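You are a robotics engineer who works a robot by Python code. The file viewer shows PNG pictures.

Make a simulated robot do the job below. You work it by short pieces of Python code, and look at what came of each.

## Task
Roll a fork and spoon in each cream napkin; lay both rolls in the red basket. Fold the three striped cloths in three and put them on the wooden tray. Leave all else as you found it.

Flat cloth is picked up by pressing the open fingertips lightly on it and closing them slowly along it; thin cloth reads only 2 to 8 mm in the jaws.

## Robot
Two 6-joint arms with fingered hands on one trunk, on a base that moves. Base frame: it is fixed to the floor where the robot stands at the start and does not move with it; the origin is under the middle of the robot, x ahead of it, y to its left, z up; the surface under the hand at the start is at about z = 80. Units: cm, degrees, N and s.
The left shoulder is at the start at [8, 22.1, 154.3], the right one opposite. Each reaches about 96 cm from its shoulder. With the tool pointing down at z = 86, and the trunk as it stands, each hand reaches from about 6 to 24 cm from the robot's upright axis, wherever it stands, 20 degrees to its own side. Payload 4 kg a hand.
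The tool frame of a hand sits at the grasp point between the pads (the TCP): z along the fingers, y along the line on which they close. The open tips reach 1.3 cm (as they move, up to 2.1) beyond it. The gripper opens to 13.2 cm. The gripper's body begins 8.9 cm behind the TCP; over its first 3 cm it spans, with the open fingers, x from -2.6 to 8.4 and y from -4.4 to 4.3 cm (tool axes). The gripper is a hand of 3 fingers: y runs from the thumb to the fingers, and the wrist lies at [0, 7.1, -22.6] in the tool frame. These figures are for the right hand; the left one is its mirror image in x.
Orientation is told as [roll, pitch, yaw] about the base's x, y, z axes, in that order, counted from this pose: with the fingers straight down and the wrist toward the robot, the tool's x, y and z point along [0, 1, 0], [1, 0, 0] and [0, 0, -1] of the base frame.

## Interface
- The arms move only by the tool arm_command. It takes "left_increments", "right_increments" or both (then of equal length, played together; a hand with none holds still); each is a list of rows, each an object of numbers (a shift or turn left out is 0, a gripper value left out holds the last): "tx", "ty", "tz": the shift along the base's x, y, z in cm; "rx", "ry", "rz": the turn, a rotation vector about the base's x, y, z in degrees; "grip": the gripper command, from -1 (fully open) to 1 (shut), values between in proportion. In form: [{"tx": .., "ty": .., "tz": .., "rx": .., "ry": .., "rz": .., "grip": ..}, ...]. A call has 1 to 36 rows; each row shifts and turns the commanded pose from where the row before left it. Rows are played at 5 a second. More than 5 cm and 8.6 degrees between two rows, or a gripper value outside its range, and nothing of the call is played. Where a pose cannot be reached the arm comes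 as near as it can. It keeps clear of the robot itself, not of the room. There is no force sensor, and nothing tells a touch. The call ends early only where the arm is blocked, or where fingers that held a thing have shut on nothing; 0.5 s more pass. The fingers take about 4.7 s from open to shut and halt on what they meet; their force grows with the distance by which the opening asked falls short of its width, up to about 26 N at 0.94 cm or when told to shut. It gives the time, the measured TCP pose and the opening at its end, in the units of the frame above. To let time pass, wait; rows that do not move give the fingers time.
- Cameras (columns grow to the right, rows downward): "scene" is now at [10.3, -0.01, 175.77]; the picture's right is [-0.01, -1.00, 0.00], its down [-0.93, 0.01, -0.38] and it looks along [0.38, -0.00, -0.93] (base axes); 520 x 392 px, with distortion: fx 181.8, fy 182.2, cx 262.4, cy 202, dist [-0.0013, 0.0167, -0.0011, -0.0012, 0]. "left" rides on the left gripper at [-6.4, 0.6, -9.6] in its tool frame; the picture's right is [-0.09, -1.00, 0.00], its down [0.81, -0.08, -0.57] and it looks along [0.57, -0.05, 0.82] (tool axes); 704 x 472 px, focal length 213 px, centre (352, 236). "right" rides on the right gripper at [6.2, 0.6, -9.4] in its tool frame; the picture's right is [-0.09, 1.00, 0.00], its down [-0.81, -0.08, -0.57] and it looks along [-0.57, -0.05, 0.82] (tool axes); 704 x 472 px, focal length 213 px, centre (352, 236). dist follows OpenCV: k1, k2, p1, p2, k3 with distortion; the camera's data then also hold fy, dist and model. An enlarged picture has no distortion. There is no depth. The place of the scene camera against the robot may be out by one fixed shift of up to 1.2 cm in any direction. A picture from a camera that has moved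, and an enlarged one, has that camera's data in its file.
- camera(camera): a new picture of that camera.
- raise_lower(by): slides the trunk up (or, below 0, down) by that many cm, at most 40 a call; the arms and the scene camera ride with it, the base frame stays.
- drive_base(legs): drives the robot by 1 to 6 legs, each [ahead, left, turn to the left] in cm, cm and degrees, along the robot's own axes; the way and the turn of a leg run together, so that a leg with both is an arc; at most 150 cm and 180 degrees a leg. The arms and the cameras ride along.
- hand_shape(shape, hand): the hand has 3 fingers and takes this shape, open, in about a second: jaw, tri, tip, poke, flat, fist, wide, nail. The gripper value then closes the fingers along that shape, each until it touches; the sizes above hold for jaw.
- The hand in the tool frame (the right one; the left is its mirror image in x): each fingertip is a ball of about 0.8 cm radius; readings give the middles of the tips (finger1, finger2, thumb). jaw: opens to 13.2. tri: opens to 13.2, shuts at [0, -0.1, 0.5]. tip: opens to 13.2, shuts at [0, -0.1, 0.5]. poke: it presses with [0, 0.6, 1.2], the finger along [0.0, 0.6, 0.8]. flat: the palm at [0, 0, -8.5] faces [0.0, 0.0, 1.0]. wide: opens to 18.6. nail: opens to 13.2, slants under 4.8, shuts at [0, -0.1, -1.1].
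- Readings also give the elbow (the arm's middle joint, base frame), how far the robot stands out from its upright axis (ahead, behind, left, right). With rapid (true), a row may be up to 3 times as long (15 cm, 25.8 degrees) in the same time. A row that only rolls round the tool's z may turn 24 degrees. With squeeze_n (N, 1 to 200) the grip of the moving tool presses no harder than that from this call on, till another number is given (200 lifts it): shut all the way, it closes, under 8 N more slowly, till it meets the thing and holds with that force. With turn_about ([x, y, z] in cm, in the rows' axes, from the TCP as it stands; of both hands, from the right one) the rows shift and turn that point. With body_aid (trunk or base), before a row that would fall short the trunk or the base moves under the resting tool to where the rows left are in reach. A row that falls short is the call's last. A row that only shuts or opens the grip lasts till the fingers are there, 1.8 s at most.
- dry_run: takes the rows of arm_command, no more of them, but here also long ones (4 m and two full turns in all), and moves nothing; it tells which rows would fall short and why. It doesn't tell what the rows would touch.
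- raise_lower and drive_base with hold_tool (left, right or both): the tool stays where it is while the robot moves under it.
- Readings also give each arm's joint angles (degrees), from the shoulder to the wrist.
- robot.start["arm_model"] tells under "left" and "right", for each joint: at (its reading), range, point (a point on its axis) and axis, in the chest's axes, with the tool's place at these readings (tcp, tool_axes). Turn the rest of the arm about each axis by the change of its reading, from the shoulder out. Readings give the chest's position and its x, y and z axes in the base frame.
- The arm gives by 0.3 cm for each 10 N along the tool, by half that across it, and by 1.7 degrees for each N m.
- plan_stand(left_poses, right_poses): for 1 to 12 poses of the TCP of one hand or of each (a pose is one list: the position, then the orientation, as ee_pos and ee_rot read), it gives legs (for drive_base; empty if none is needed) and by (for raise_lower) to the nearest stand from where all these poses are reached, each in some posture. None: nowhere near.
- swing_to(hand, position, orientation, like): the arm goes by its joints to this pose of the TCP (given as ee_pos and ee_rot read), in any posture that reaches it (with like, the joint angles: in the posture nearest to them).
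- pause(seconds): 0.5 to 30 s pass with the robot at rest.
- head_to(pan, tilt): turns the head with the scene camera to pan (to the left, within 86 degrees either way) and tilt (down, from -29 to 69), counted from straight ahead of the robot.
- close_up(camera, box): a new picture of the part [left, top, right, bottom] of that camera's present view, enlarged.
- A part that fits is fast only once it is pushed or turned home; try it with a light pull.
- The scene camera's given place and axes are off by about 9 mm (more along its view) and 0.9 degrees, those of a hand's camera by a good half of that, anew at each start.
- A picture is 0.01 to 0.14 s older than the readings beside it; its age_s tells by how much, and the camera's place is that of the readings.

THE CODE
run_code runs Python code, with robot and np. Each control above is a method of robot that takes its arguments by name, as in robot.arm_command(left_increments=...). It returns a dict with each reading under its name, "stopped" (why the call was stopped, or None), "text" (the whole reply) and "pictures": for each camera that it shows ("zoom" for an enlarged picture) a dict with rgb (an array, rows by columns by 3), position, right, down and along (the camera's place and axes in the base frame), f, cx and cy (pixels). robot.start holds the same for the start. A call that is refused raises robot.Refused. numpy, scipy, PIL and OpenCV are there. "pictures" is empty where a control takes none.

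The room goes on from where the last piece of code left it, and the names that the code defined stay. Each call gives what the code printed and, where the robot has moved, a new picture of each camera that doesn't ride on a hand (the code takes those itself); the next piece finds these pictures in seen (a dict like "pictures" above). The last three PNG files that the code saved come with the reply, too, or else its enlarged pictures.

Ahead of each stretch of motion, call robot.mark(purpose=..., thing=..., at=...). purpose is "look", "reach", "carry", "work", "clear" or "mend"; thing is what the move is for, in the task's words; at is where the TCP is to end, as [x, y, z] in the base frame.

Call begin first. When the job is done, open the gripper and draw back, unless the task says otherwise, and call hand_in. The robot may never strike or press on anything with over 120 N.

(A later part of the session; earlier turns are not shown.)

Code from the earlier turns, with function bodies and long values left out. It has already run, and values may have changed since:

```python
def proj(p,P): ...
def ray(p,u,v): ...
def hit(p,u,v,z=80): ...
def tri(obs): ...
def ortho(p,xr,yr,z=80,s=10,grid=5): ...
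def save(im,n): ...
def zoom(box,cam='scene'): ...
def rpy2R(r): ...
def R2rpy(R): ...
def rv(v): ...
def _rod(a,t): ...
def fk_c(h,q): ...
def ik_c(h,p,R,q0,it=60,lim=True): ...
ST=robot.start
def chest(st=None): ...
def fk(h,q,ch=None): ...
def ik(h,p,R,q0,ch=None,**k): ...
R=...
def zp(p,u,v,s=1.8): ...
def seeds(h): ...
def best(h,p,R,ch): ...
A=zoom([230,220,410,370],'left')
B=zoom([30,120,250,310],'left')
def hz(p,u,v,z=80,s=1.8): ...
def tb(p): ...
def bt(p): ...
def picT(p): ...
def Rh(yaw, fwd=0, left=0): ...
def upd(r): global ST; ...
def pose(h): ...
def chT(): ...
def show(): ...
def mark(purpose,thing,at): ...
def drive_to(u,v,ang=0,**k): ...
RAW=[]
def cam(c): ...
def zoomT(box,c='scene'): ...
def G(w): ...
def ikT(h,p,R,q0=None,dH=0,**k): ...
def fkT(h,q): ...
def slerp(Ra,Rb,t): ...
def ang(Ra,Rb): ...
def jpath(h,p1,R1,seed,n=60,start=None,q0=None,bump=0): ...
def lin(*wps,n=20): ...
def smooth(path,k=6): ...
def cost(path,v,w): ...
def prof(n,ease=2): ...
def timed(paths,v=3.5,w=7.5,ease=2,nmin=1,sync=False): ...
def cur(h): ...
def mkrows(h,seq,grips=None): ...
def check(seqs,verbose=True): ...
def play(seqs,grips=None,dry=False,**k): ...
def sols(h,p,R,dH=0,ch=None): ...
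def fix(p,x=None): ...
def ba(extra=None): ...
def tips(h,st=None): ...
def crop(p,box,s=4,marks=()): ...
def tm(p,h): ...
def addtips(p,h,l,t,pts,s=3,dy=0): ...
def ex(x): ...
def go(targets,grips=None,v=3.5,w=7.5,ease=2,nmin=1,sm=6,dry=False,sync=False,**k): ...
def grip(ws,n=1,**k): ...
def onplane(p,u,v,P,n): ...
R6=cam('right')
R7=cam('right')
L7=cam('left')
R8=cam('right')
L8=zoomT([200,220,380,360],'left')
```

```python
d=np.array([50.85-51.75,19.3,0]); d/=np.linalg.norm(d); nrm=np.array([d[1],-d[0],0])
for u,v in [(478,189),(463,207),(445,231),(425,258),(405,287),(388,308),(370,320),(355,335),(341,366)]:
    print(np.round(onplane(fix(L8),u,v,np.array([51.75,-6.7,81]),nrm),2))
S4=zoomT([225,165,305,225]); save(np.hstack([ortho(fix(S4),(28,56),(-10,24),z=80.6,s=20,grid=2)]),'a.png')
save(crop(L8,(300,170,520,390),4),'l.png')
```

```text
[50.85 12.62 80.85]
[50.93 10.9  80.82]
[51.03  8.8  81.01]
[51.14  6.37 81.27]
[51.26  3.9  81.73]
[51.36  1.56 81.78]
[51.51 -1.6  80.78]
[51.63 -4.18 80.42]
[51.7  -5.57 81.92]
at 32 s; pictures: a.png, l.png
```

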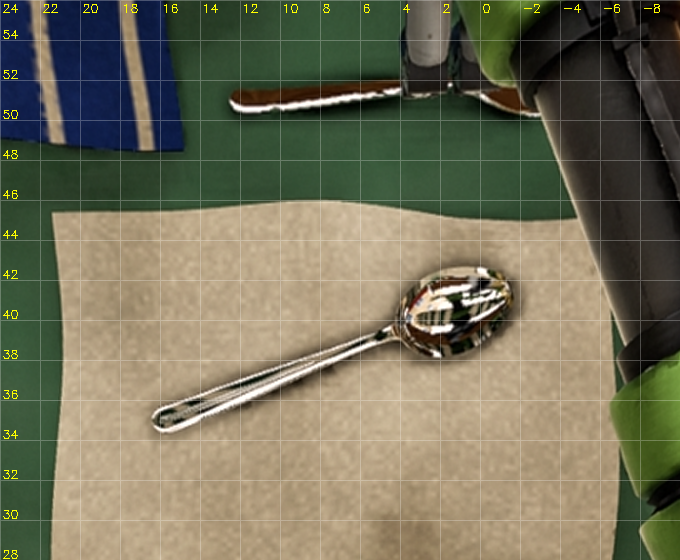

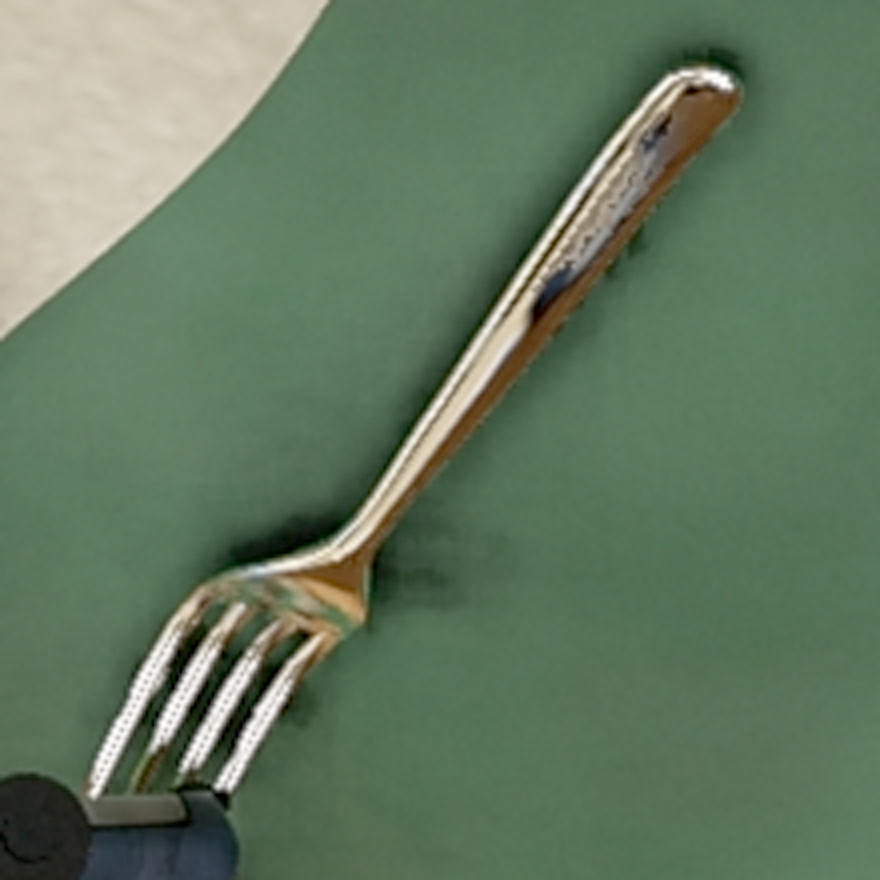

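```python
mark('mend','spoon',[37.7,9.8,80.3])
print(check(timed({'right':lin(cur('right'),([37.05,9.55,80.3],Rh(197.5)))})))
go({'right':[([39,9,85.5],Rh(195)),([37.05,9.55,83.5],Rh(197.5)),([37.05,9.55,80.3],Rh(197.5))]},v=2.6,w=5)
R9=cam('right'); save(crop(R9,(230,60,470,340),3),'r.png')
```

```text
right n 7 err 0.02 margin 14.3 jump 3.4 [ -37.   -1.    0.   89.  -16.  -51. -154.] zmin 80.3
True
right at [37.03  9.6  80.37] off [-0.02  0.05  0.07] ang 0.4 w 2.92 t 34.6
at 35 s; pictures: scene, r.png
```

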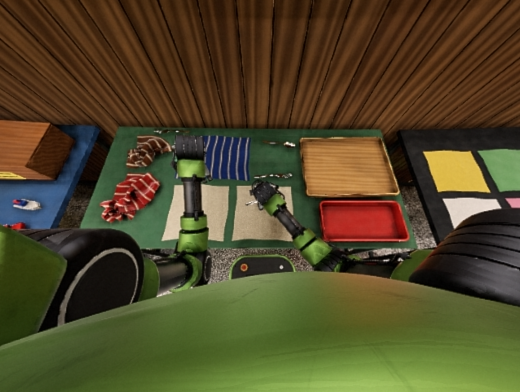

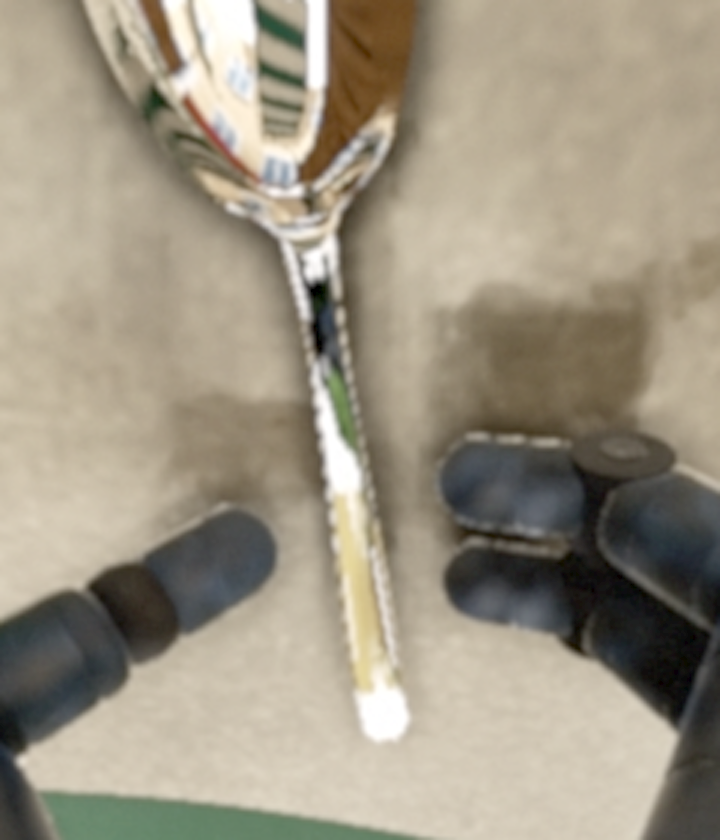

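```python
grip({'right':0},squeeze_n=5); print(ST['right_fingertips'])
go({'right':[([37.3,9.7,80.9],Rh(191)),([37.7,9.9,80.9],Rh(183)),([37.7,9.9,80.35],Rh(180))]},v=0.6,w=3.5,ease=1)
print(ST['right_fingertips'])
R10=cam('right'); save(crop(R10,(230,60,470,340),3),'r.png')
```

```text
right at [37.05  9.63 80.48] off [0.   0.08 0.18] ang 0.3 w 0.23 t 36.5
[[1.16, 0.91, -1.06], [-1.21, 0.95, -1.14], [-0.02, -0.76, -1.36]]
right at [37.72  9.97 80.51] off [0.02 0.07 0.16] ang 0.2 w 0.0 t 38.5
[[1.19, 0.86, -1.23], [-1.27, 0.55, -1.25], [-0.04, -0.71, -1.24]]
at 39 s; pictures: scene, r.png
```

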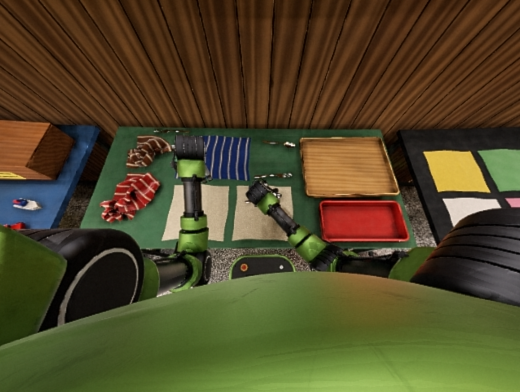

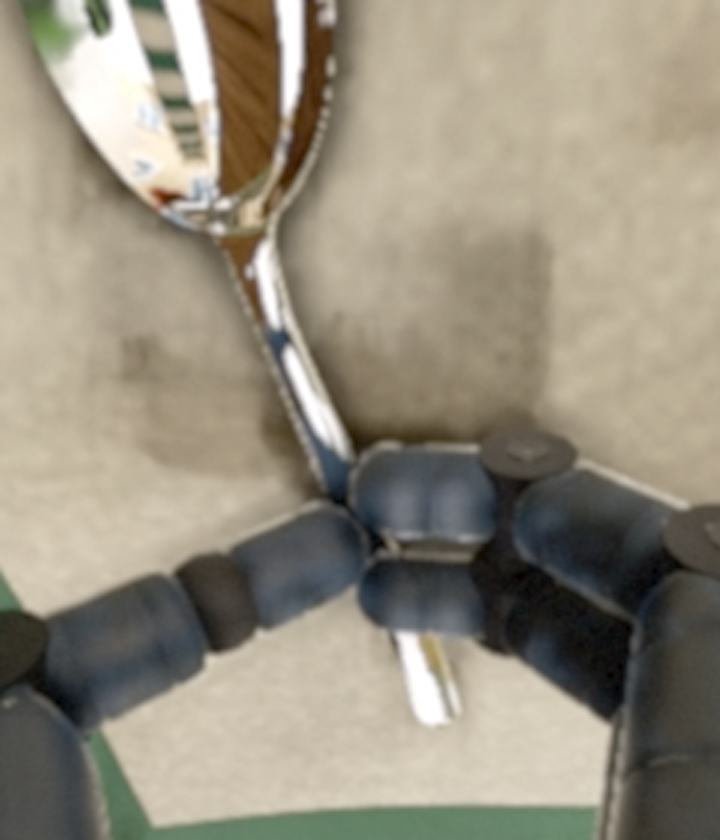

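```python
grip({'right':2.8},squeeze_n=200)
R11=cam('right'); 
for z in (80.7,81.0,81.6): print(z,np.round(hit(fix(R10),230+437/3,60+720/3,z),2),np.round(hit(fix(R10),230+245/3,60+240/3,z),2))
print('end',tri([(fix(R10),230+437/3,60+724/3)]*1+[(fix(R11),375,301)]))
save(ortho(fix(R11),(30,46),(-4,20),z=81.0,s=36,grid=2),'a.png')
```

```text
right at [37.72  9.97 80.41] off [0.02 0.07 0.06] ang 0.2 w 2.83 t 39.9
80.7 [36.29 16.6  80.7 ] [38.98  4.72 80.7 ]
81.0 [36.3  16.21 81.  ] [38.92  4.67 81.  ]
81.6 [36.34 15.43 81.6 ] [38.8   4.56 81.6 ]
end (array([ 37.69145803, -17.07020327, 106.40589812]), [0.017490791413456667, 0.017490791413455366])
at 40 s; pictures: scene, a.png
```

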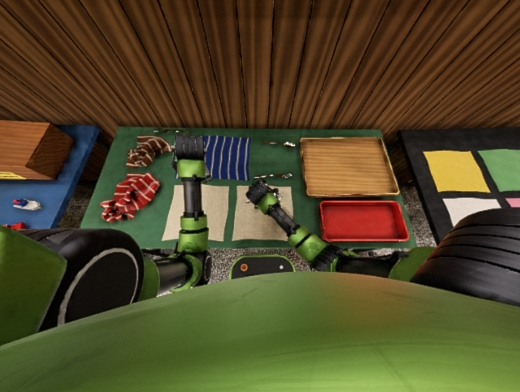

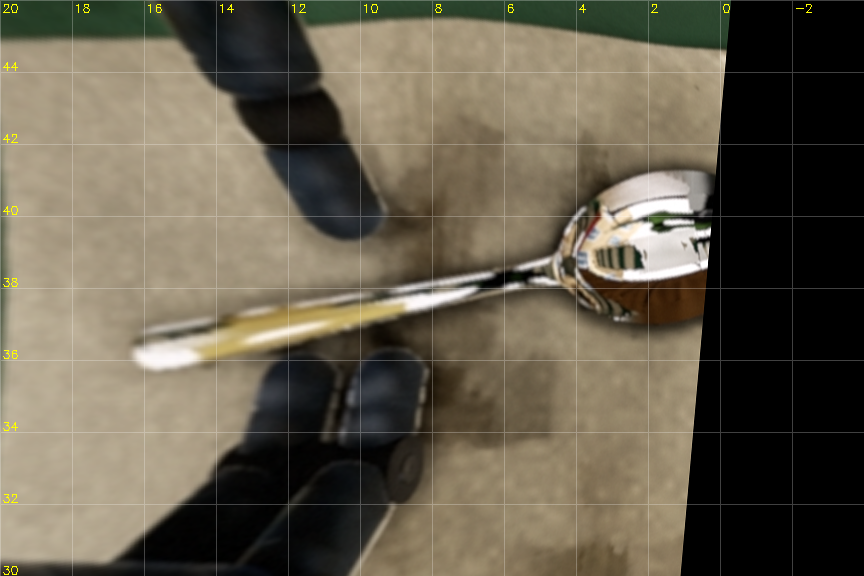

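```python
go({'right':[([38.2,6.9,80.3],Rh(191.5))]},v=1.2,w=4,ease=1)
grip({'right':0},squeeze_n=4); print(ST['right_fingertips'])
go({'right':[([37.5,6.9,80.4],Rh(179))]},v=0.4,w=3,ease=1)
R12=cam('right')
grip({'right':2.9},squeeze_n=200)
mark('reach','fork',[51.1,7.2,79.8])
go({'right':[([37.5,6.9,85],Rh(180)),([48,7.1,86],Rh(182)),([51.1,7.2,84],Rh(182.7)),([51.1,7.2,81.5],Rh(182.7))]},v=2.6)
R13=cam('right'); save(np.hstack([R12['rgb'][:,150:550],R13['rgb'][:,150:650]]),'r.png')
S5=zoomT([225,165,305,225]); save(np.hstack([ortho(fix(S5),(28,56),(-10,24),z=81,s=16,grid=2),ortho(fix(R13),(28,56),(-10,24),z=80.8,s=16,grid=2)]),'a.png')
```

```text
right at [38.22  6.96 80.41] off [0.02 0.06 0.11] ang 0.1 w 2.83 t 41.2
right at [38.24  6.96 80.38] off [0.04 0.06 0.08] ang 0.1 w 0.41 t 42.9
[[1.15, 1.03, -1.11], [-1.32, 1.09, -1.15], [0.02, -0.97, -1.29]]
right at [37.55  6.97 80.43] off [0.05 0.07 0.03] ang 0.1 w 0.39 t 44.5
right at [37.53  6.95 80.47] off [0.03 0.05 0.07] ang 0.1 w 2.83 t 45.8
right at [51.13  7.23 81.57] off [0.03 0.03 0.07] ang 0.2 w 2.85 t 48.5
at 48 s; pictures: scene, r.png, a.png
```

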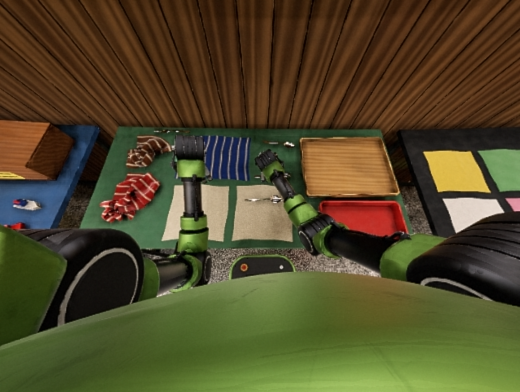

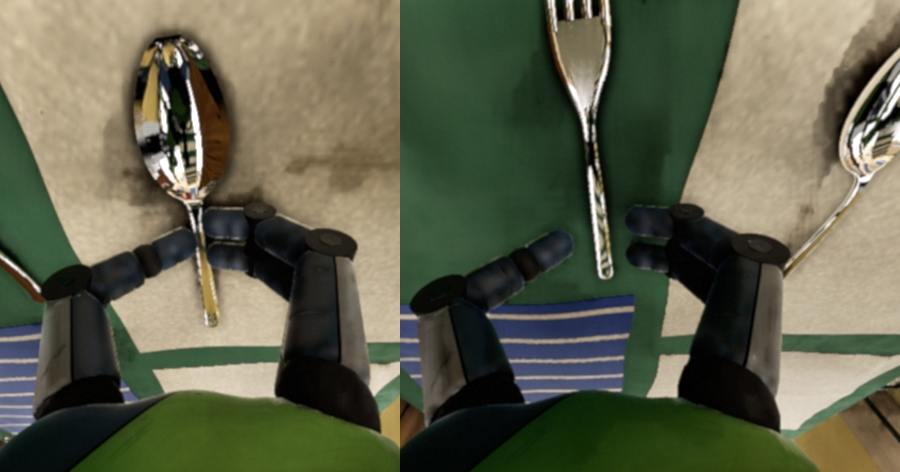

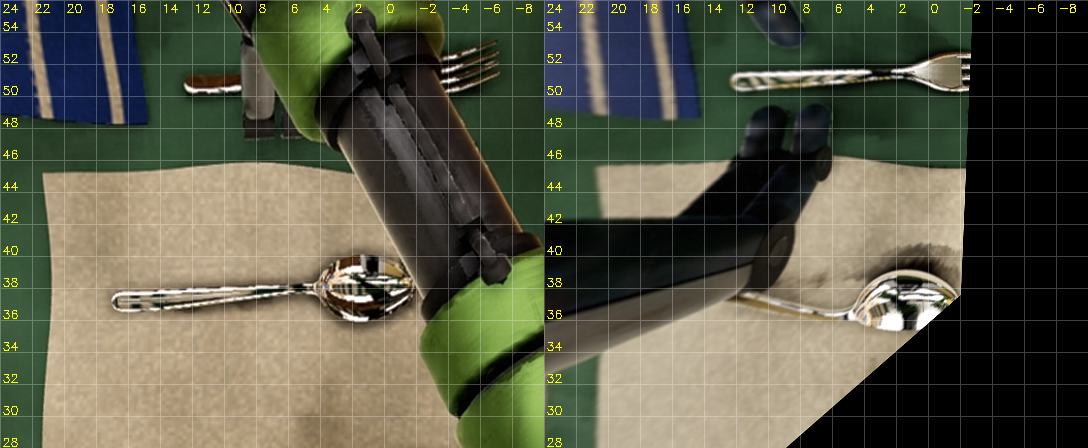

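```python
go({'right':[([51.15,6.6,79.7],Rh(182.7))]},v=0.8,ease=1)
grip({'right':0},squeeze_n=5); print(ST['right_fingertips'])
R14=cam('right')
mark('carry','fork',[37.5,11,81.5])
go({'right':[([51.15,6.6,82.7],Rh(182.7))]},v=0.8,ease=0); print(ST['right_fingertips'])
R15=cam('right'); save(np.hstack([R14['rgb'][:,150:550],R15['rgb'][:,150:550]]),'r.png')
L15=zoomT([230,240,380,360],'left'); save(L15['rgb'],'l.png')
```

```text
right at [51.17  6.65 79.82] off [0.02 0.05 0.12] ang 0.1 w 2.88 t 49.7
right at [51.16  6.66 79.83] off [0.01 0.06 0.13] ang 0.2 w 0.46 t 51.2
[[1.22, 1.05, -1.14], [-1.21, 0.99, -1.08], [0.0, -1.15, -1.19]]
right at [51.15  6.67 82.74] off [-0.    0.07  0.04] ang 0.2 w 0.0 t 52.6
[[1.17, 0.66, -1.16], [-1.12, 0.48, -1.13], [0.07, -0.55, -1.34]]
at 53 s; pictures: scene, r.png, l.png
```

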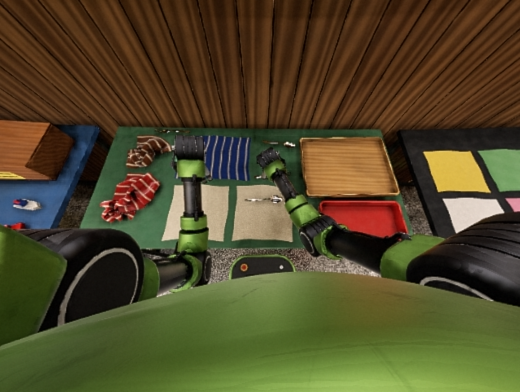

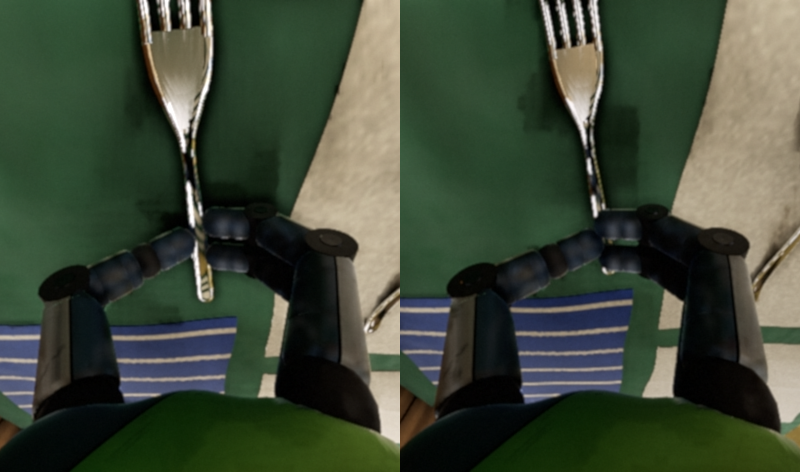

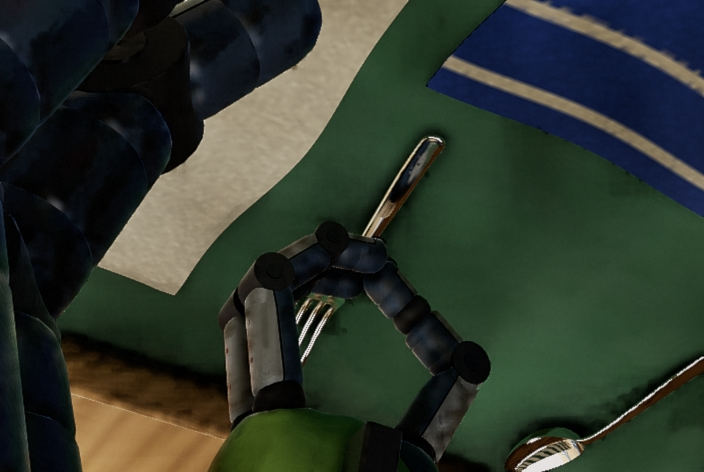

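```python
mark('mend','fork',[51.4,2.7,80.1])
print(np.round(hit(fix(R15),150+590-400,135,81.4),2), np.round(hit(fix(R14),150+190,160,81.4),2))
go({'right':[([51.3,2.8,82.4],Rh(182.7))]},{'right':2.8},v=1.0,ease=1,squeeze_n=200)
R16=cam('right'); save(ortho(fix(R16),(44,58),(-8,14),z=81.3,s=36,grid=2),'a.png')
```

```text
[51.44  1.59 81.4 ] [51.34  2.06 81.4 ]
right at [51.34  2.84 82.43] off [0.04 0.04 0.03] ang 0.2 w 2.81 t 54.1
at 54 s; pictures: scene, a.png
```

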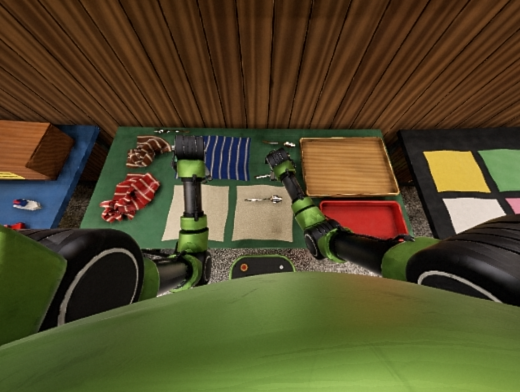

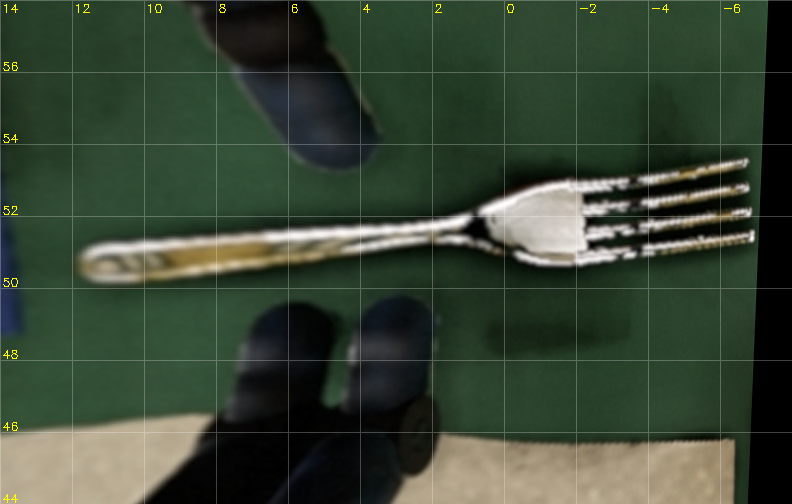

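```python
go({'right':[([51.45,2.6,80.05],Rh(184.7))]},v=1.0,ease=1)
grip({'right':0},squeeze_n=6); print(ST['right_fingertips'])
R17=cam('right')
mark('carry','fork',[37.5,7,81.5])
go({'right':[([51.45,2.6,83],Rh(184.7))]},v=0.8,ease=0); print(ST['right_fingertips'])
R18=cam('right'); save(np.hstack([R17['rgb'][:,150:550],R18['rgb'][:,150:550]]),'r.png')
L18=zoomT([230,240,380,360],'left'); save(L18['rgb'],'l.png')
```

```text
right at [51.44  2.67 80.07] off [-0.01  0.07  0.02] ang 0.3 w 2.81 t 55.3
right at [51.47  2.64 80.12] off [0.02 0.04 0.07] ang 0.3 w 0.35 t 56.9
[[1.18, 0.92, -1.05], [-1.19, 0.91, -1.09], [-0.06, -0.94, -1.36]]
right at [51.49  2.64 83.05] off [0.04 0.04 0.05] ang 0.2 w 0.18 t 58.3
[[1.21, 0.75, -1.09], [-1.17, 0.79, -1.15], [0.03, -0.84, -1.37]]
at 58 s; pictures: scene, r.png, l.png
```

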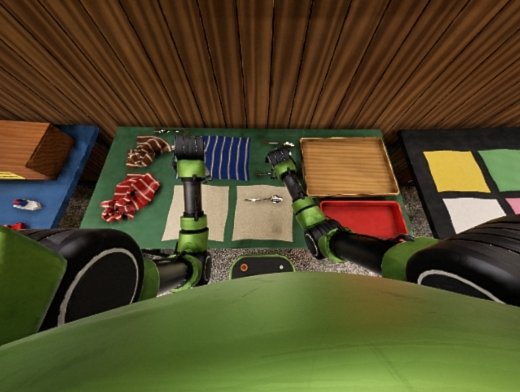

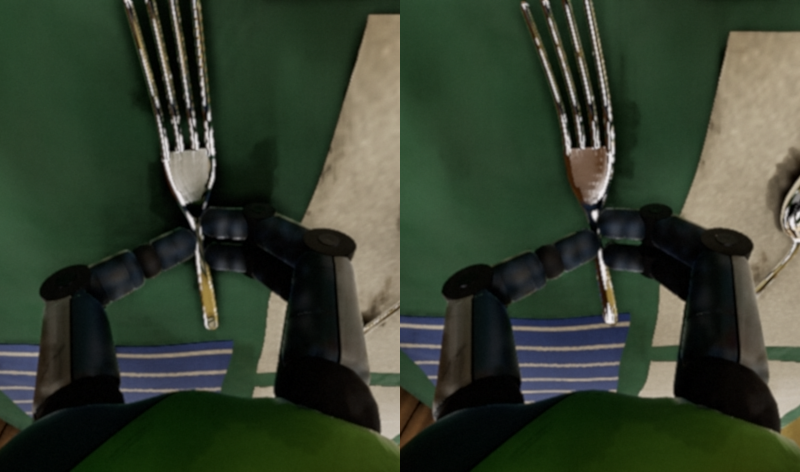

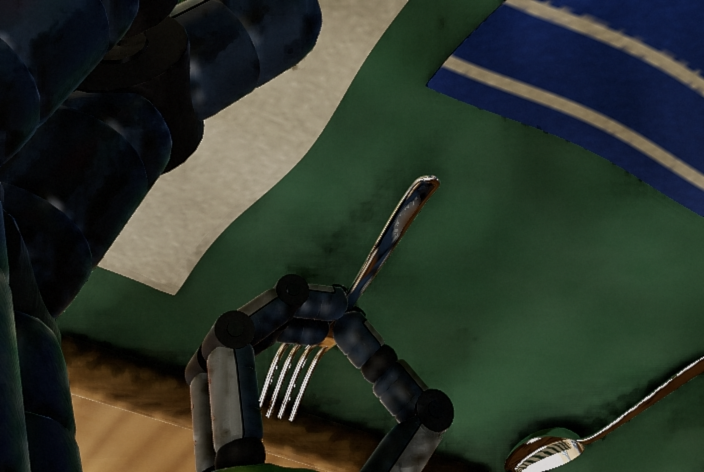

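```python
go({'right':[([50,3,85],Rh(184)),([38.5,6.4,85],Rh(180)),([37.5,6.7,83.5],Rh(179.5)),([37.5,6.7,81.7],Rh(179.5))]},v=2.6,w=5)
R19=cam('right'); save(R19['rgb'],'r.png')
```

```text
right at [37.49  6.74 81.81] off [-0.01  0.04  0.11] ang 0.4 w 0.18 t 60.6
at 61 s; pictures: scene, r.png
```

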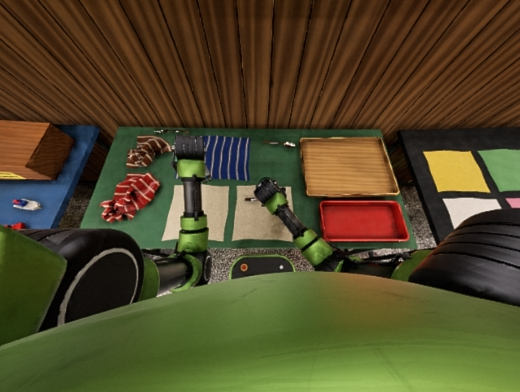

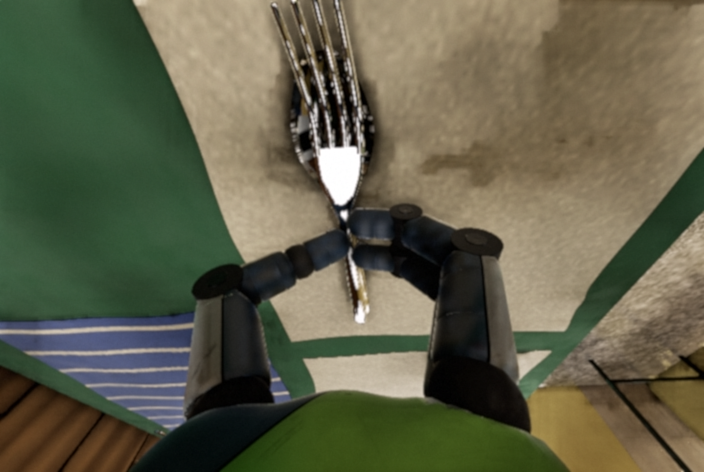

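```python
go({'right':[([37.5,6.7,81.45],Rh(179.5))]},v=0.4,ease=0)
mark('clear','fork',[40,1,89])
play({'right':[cur('right')]*3},{'right':[1.0,2.0,3.2]},squeeze_n=200)
go({'right':[([37.5,6.7,85],Rh(179.5)),([41.5,-1,89],Rh(176))]},v=2.0,ease=1)
R20=cam('right'); save(R20['rgb'],'r.png')
save(ortho(fix(picT(B)|{'cam':'left','st':RAW[1]['st']}),(58,82),(55,80),z=80.4,s=36,grid=0),'b.png')
save(ortho(fix(picT(A)|{'cam':'left','st':RAW[1]['st']}),(22,56),(58,90),z=80.6,s=28,grid=0),'a.png')
```

```text
right at [37.46  6.77 81.54] off [-0.04  0.07  0.09] ang 0.4 w 0.18 t 61.2
right at [37.46  6.77 81.54] off [-0.04  0.07  0.09] ang 0.4 w 3.2 t 63.1
right at [41.52 -0.97 89.03] off [0.02 0.03 0.03] ang 0.4 w 3.22 t 65.1
at 65 s; pictures: scene, r.png, b.png, a.png
```

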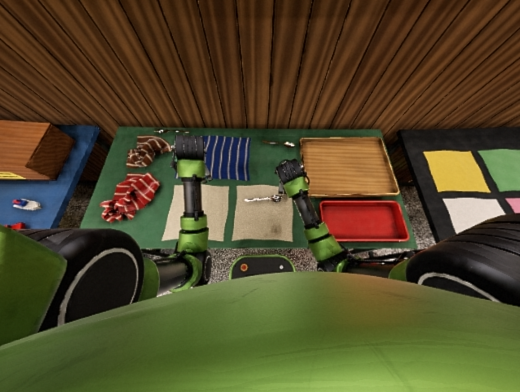

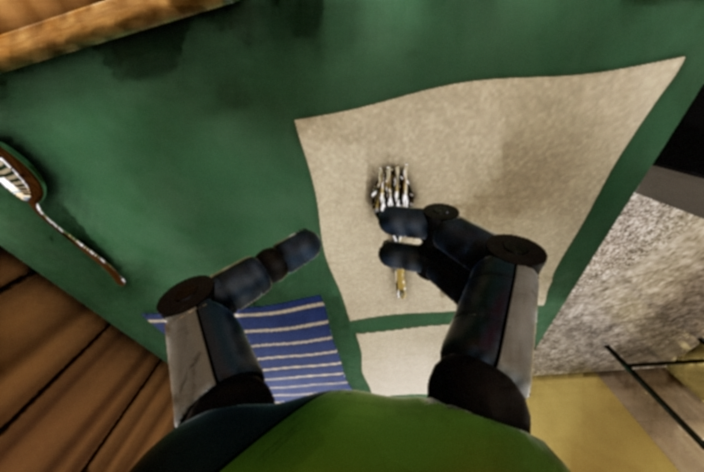

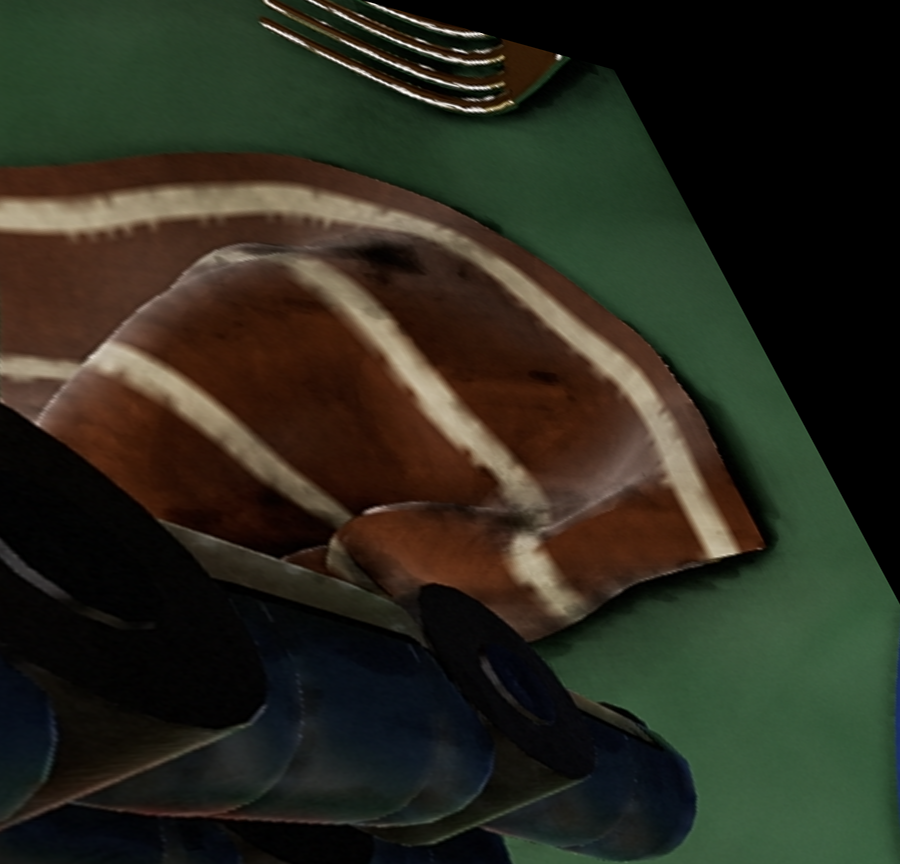

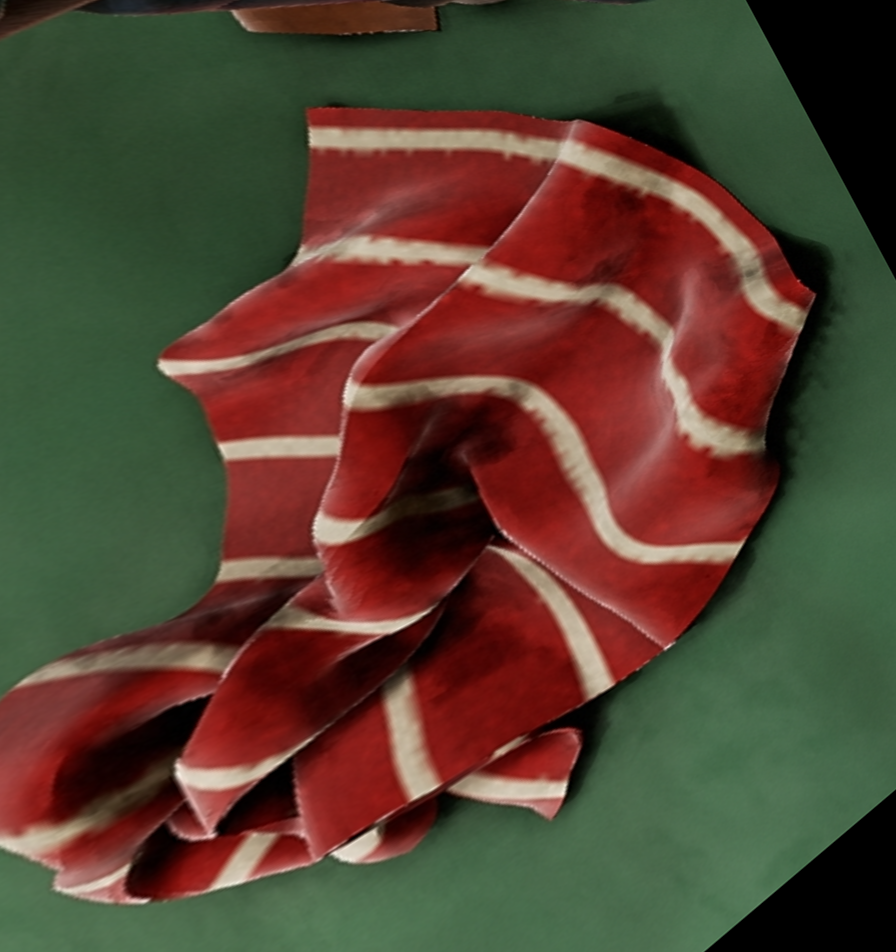

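```python
mark('reach','cream napkin',[42.2,-4.3,81.5])
upd(robot.hand_shape(shape='jaw',hand='right'))
tg={'right':[([42.2,-4.2,84],Rh(174))],'left':[([42.2,24,92],Rh(-165)),([42.2,19.2,87],Rh(-174)),([42.2,19.2,84],Rh(-174))]}
sq=go(tg,dry=True,nmin=18)
play(sq,{'right':3.6,'left':3.6})
print(ST['right_fingertips'],ST['left_fingertips'])
def hands(name='h.png',box=(100,0,600,400)):
    global L,R
    L=cam('left'); R=cam('right'); l,t,r,b=box
    save(np.hstack([L['rgb'][t:b,l:r],R['rgb'][t:b,l:r]]),name)
hands()
save(np.hstack([ortho(fix(L),(30,50),(8,26),z=80.35,s=28,grid=2),ortho(fix(R),(30,50),(-10,8),z=80.35,s=28,grid=2)]),'a.png')
```

```text
right n 18 err 0.00 margin 21.2 jump 1.1 [ -18.   -3.    0.   97.  -18.  -59. -151.] zmin 84.0
left n 18 err 0.01 margin 17.5 jump 2.2 [ -18.   -3.    0.   97.  -17.  -58. -153.] zmin 84.0
right at [42.18 -4.18 84.1 ] off [-0.02  0.02  0.1 ] ang 0.4 w 3.59 t 70.9
left at [42.18 19.32 84.05] off [-0.02  0.12  0.05] ang 0.4 w 3.56 t 70.9
[[1.15, 2.61, 0.46], [-1.24, 2.63, 0.46], [-0.04, -2.71, 0.5]] [[-1.09, 2.66, 0.51], [1.26, 2.62, 0.49], [0.02, -2.71, 0.45]]
at 71 s; pictures: scene, h.png, a.png
```

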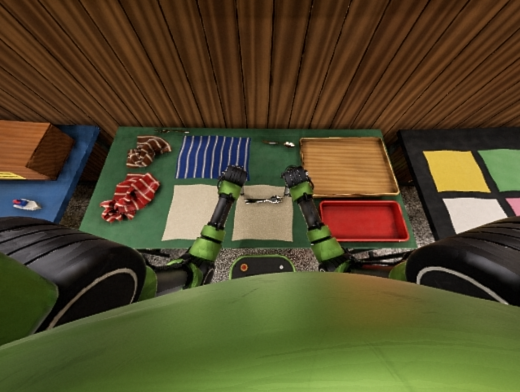

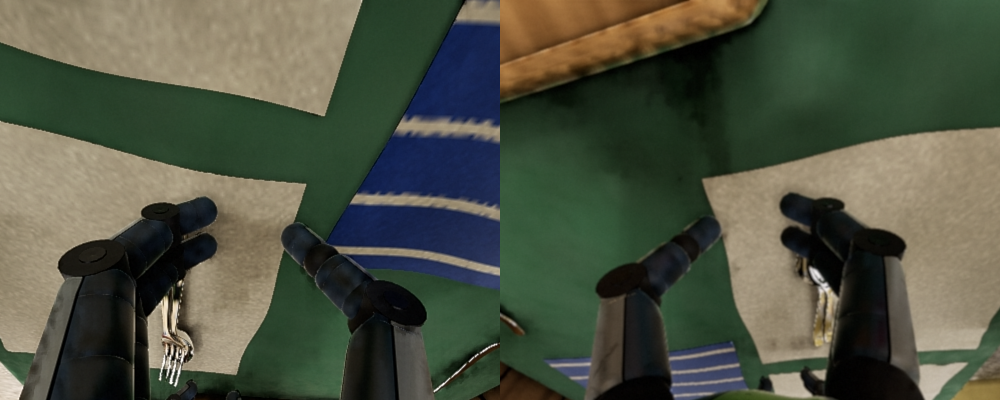

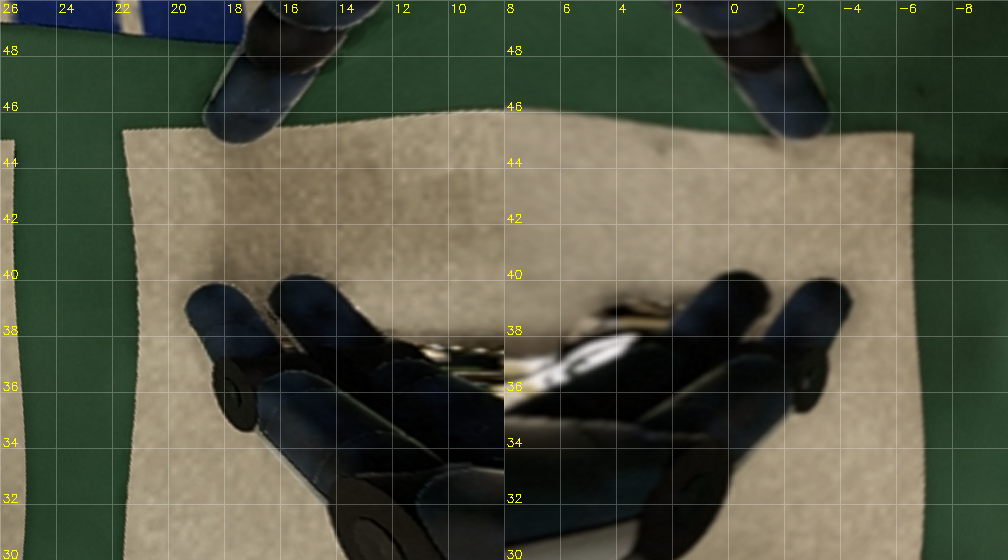

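```python
go({'right':[([42.0,-4.8,81.35],Rh(174))],'left':[([42.0,19.3,81.35],Rh(-174))]},v=0.9,ease=1)
print(ST['right_fingertips'],ST['left_fingertips'])
def closeseq(h,w0,w1,n,fixed='fingers',dz=0):
    p,Rm=cur(h); y=Rm[:,1].copy(); s={'fingers':1,'thumb':-1,None:0}[fixed]
    ws=list(np.linspace(w0,w1,n+1)[1:])
    return [(p+s*y*(w0-w)/2+np.array([0,0,dz*(w0-w)/(w0-w1)]),Rm) for w in ws],ws
mark('work','cream napkin',[40.2,-4.6,81.4])
a={h:closeseq(h,3.6,1.4,6) for h in ('left','right')}
play({h:a[h][0] for h in a},{h:a[h][1] for h in a})
print(ST['right_fingertips'],ST['left_fingertips'])
hands()
```

```text
right at [41.99 -4.79 81.5 ] off [-0.01  0.01  0.15] ang 0.4 w 3.56 t 72.5
left at [42.04 19.33 81.5 ] off [0.04 0.03 0.15] ang 0.4 w 3.59 t 72.5
[[1.15, 2.61, 0.46], [-1.24, 2.63, 0.46], [-0.04, -2.71, 0.5]] [[-1.09, 2.66, 0.51], [1.26, 2.62, 0.49], [0.02, -2.71, 0.45]]
left at [40.92 19.2  81.48] off [0.01 0.01 0.13] ang 0.3 w 1.47 t 74.2
right at [40.91 -4.7  81.45] off [ 0.01 -0.01  0.1 ] ang 0.4 w 1.2 t 74.2
[[1.16, 1.19, 0.45], [-1.21, 1.33, 0.5], [-0.02, -1.14, 0.25]] [[-1.24, 1.41, 0.49], [1.17, 1.56, 0.5], [0.02, -1.6, 0.39]]
at 74 s; pictures: scene, h.png
```

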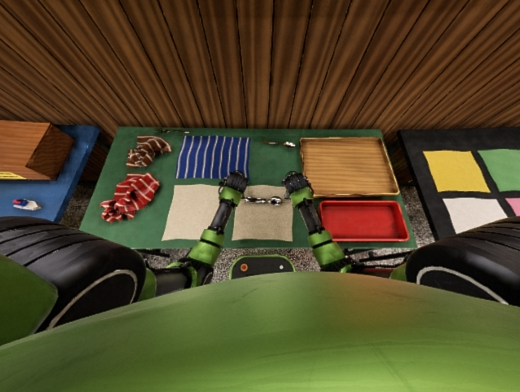

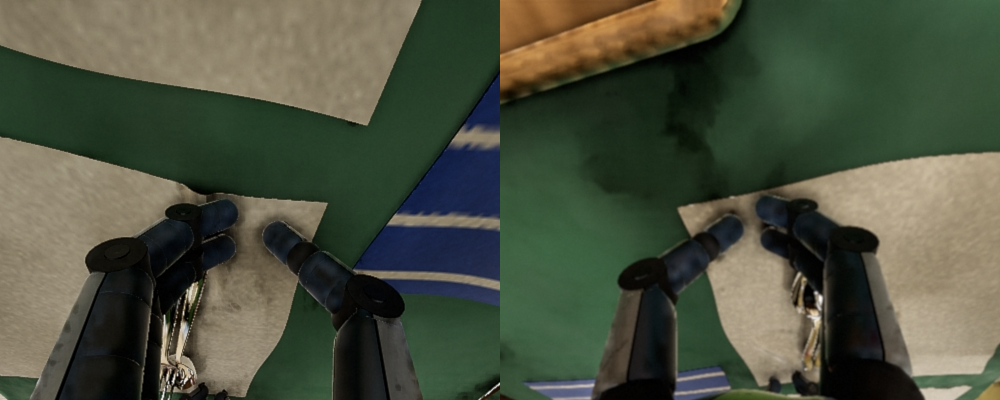

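```python
ZL=zoomT([230,150,450,300],'left'); ZR=zoomT([250,150,470,300],'right')
save(np.vstack([ZL['rgb'],ZR['rgb']]),'h.png')
save(np.hstack([ortho(fix(L),(30,50),(8,26),z=80.35,s=28,grid=2),ortho(fix(R),(30,50),(-10,8),z=80.35,s=28,grid=2)]),'a.png')
```

```text
at 74 s; pictures: h.png, a.png
```

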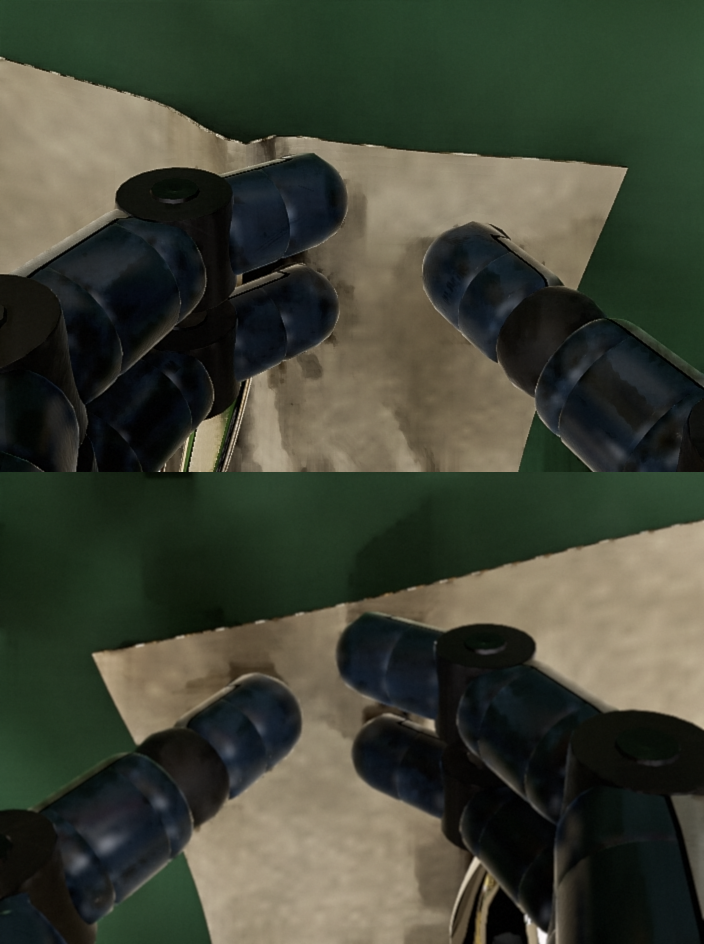

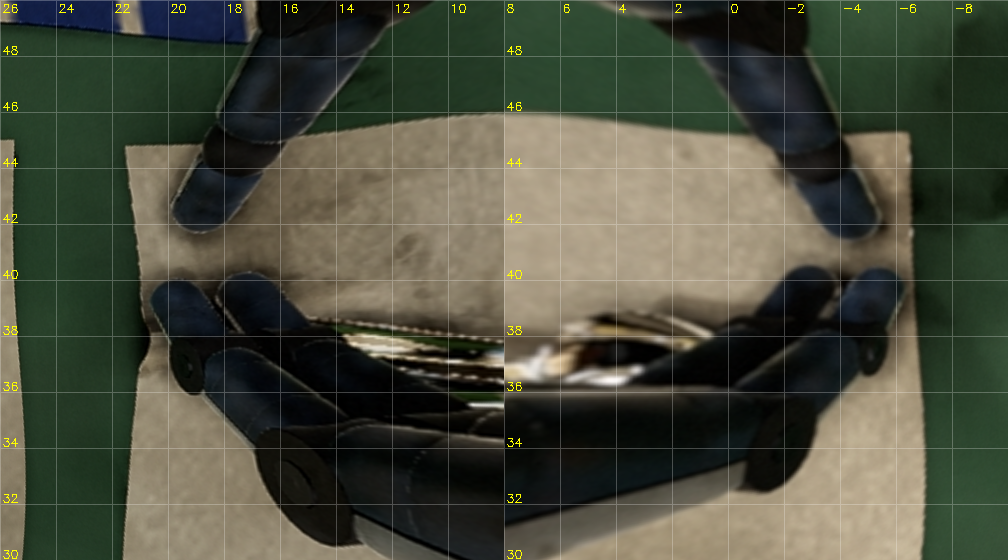

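```python
mark('mend','cream napkin',[41,-4.8,81.4])
# tilt: fingers pointing toward the robot lifts the near fingers? check numerically
for f in (-6,6):
    Rm=Rh(176,fwd=f); print(f,(Rm@np.array([0,2.7,.47]))[2],(Rm@np.array([0,-2.7,.47]))[2])
pl_,Rl_=cur('left'); pr_,Rr_=cur('right')
Rr2=Rh(176,fwd=-6)
go({'right':[(pr_+[0,0,0.9],Rr_)],'left':[(pl_+[0,0,0.9],Rl_)]},v=0.6,ease=0)
go({'right':[([42.05,-4.7,82.4],Rr2)],'left':[([40.4,19.7,82.3],Rh(-178))]},{'right':3.6,'left':6.0},v=0.3,ease=0,nmin=9)
go({'right':[([42.05,-4.7,81.55],Rr2)],'left':[([40.4,19.7,81.35],Rh(-178))]},v=0.5,ease=0)
print(tips('left'),tips('right'))
hands()
```

```text
-6 -0.18588593042435603 -0.7489646512218207
6 -0.7489646512218207 -0.18588593042435603
right at [40.86 -4.71 82.33] off [-0.04 -0.02  0.08] ang 0.4 w 1.38 t 75.1
left at [40.83 19.2  82.31] off [-0.07  0.02  0.06] ang 0.4 w 1.4 t 75.1
right at [42.06 -4.64 82.54] off [0.01 0.06 0.14] ang 0.2 w 3.56 t 77.3
left at [40.46 19.74 82.4 ] off [0.06 0.04 0.1 ] ang 0.2 w 5.96 t 77.3
right at [42.08 -4.64 81.73] off [0.03 0.06 0.18] ang 0.3 w 3.54 t 79.1
left at [40.41 19.75 81.48] off [0.01 0.05 0.13] ang 0.2 w 6.0 t 79.1
[[36.56545161 20.79245787 80.95457438]
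 [36.63021975 18.48338867 81.0186408 ]
 [44.2954515  19.84518414 81.00329937]] [[39.34130642 -5.65017105 81.56173325]
 [39.62843852 -3.30608519 81.34237822]
 [44.76513819 -4.80534035 81.08949389]]
at 79 s; pictures: scene, h.png
```

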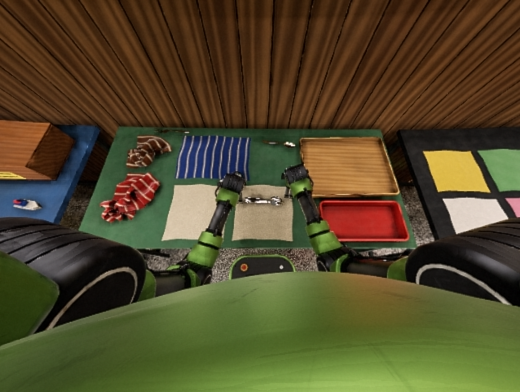

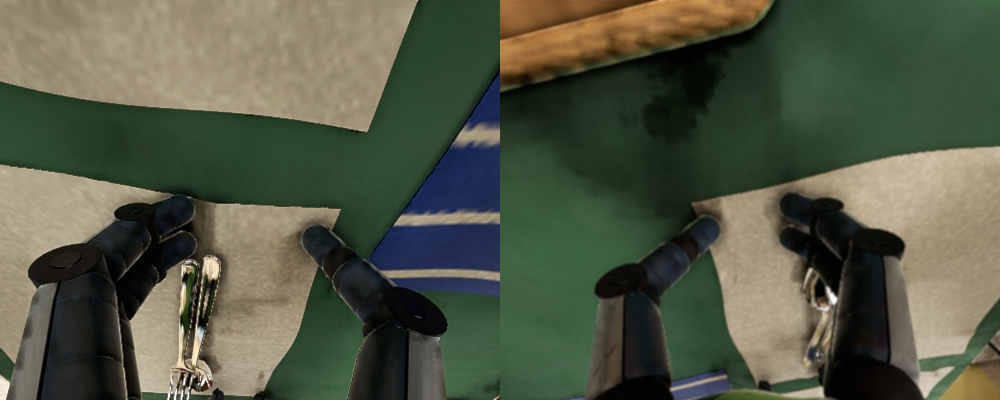

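```python
go({'right':[([42.05,-4.7,81.35],Rr2)],'left':[([40.4,19.7,81.15],Rh(-178))]},v=0.5,ease=0)
print(tips('left')[:,2],tips('right')[:,2])
al=closeseq('left',6.0,3.8,6); p,Rm=cur('right')
ar=[(p+np.array([-1.1*t,0.07*t,0]),Rm) for t in np.linspace(0,1,7)[1:]]
play({'left':al[0],'right':ar},{'left':al[1],'right':list(np.linspace(3.6,1.4,7)[1:])})
print(tips('left'),tips('right'))
hands()
ZL=zoomT([200,130,470,310],'left'); ZR=zoomT([230,130,500,310],'right')
save(np.vstack([ZL['rgb'],ZR['rgb']]),'a.png')
```

```text
right at [42.16 -4.65 81.7 ] off [0.11 0.05 0.35] ang 0.6 w 3.47 t 79.9
left at [40.4  19.75 81.46] off [-0.    0.05  0.31] ang 0.1 w 6.0 t 79.9
[80.92794132 80.99197294 80.99008798] [81.51780861 81.29907863 81.10904037]
left at [39.37 19.7  81.48] off [0.07 0.04 0.33] ang 0.2 w 3.8 t 81.8
right at [40.9  -4.6  81.37] off [-0.05  0.03  0.02] ang 0.1 w 1.08 t 81.8
[[36.59689617 20.76561739 80.98591892]
 [36.6252447  18.35512177 81.01433127]
 [42.22416852 19.85159845 81.09982778]] [[40.33649236 -5.75407932 81.35797661]
 [40.4659115  -3.37793771 81.25501193]
 [41.2353067  -4.68325569 81.60711419]]
at 82 s; pictures: scene, h.png, a.png
```

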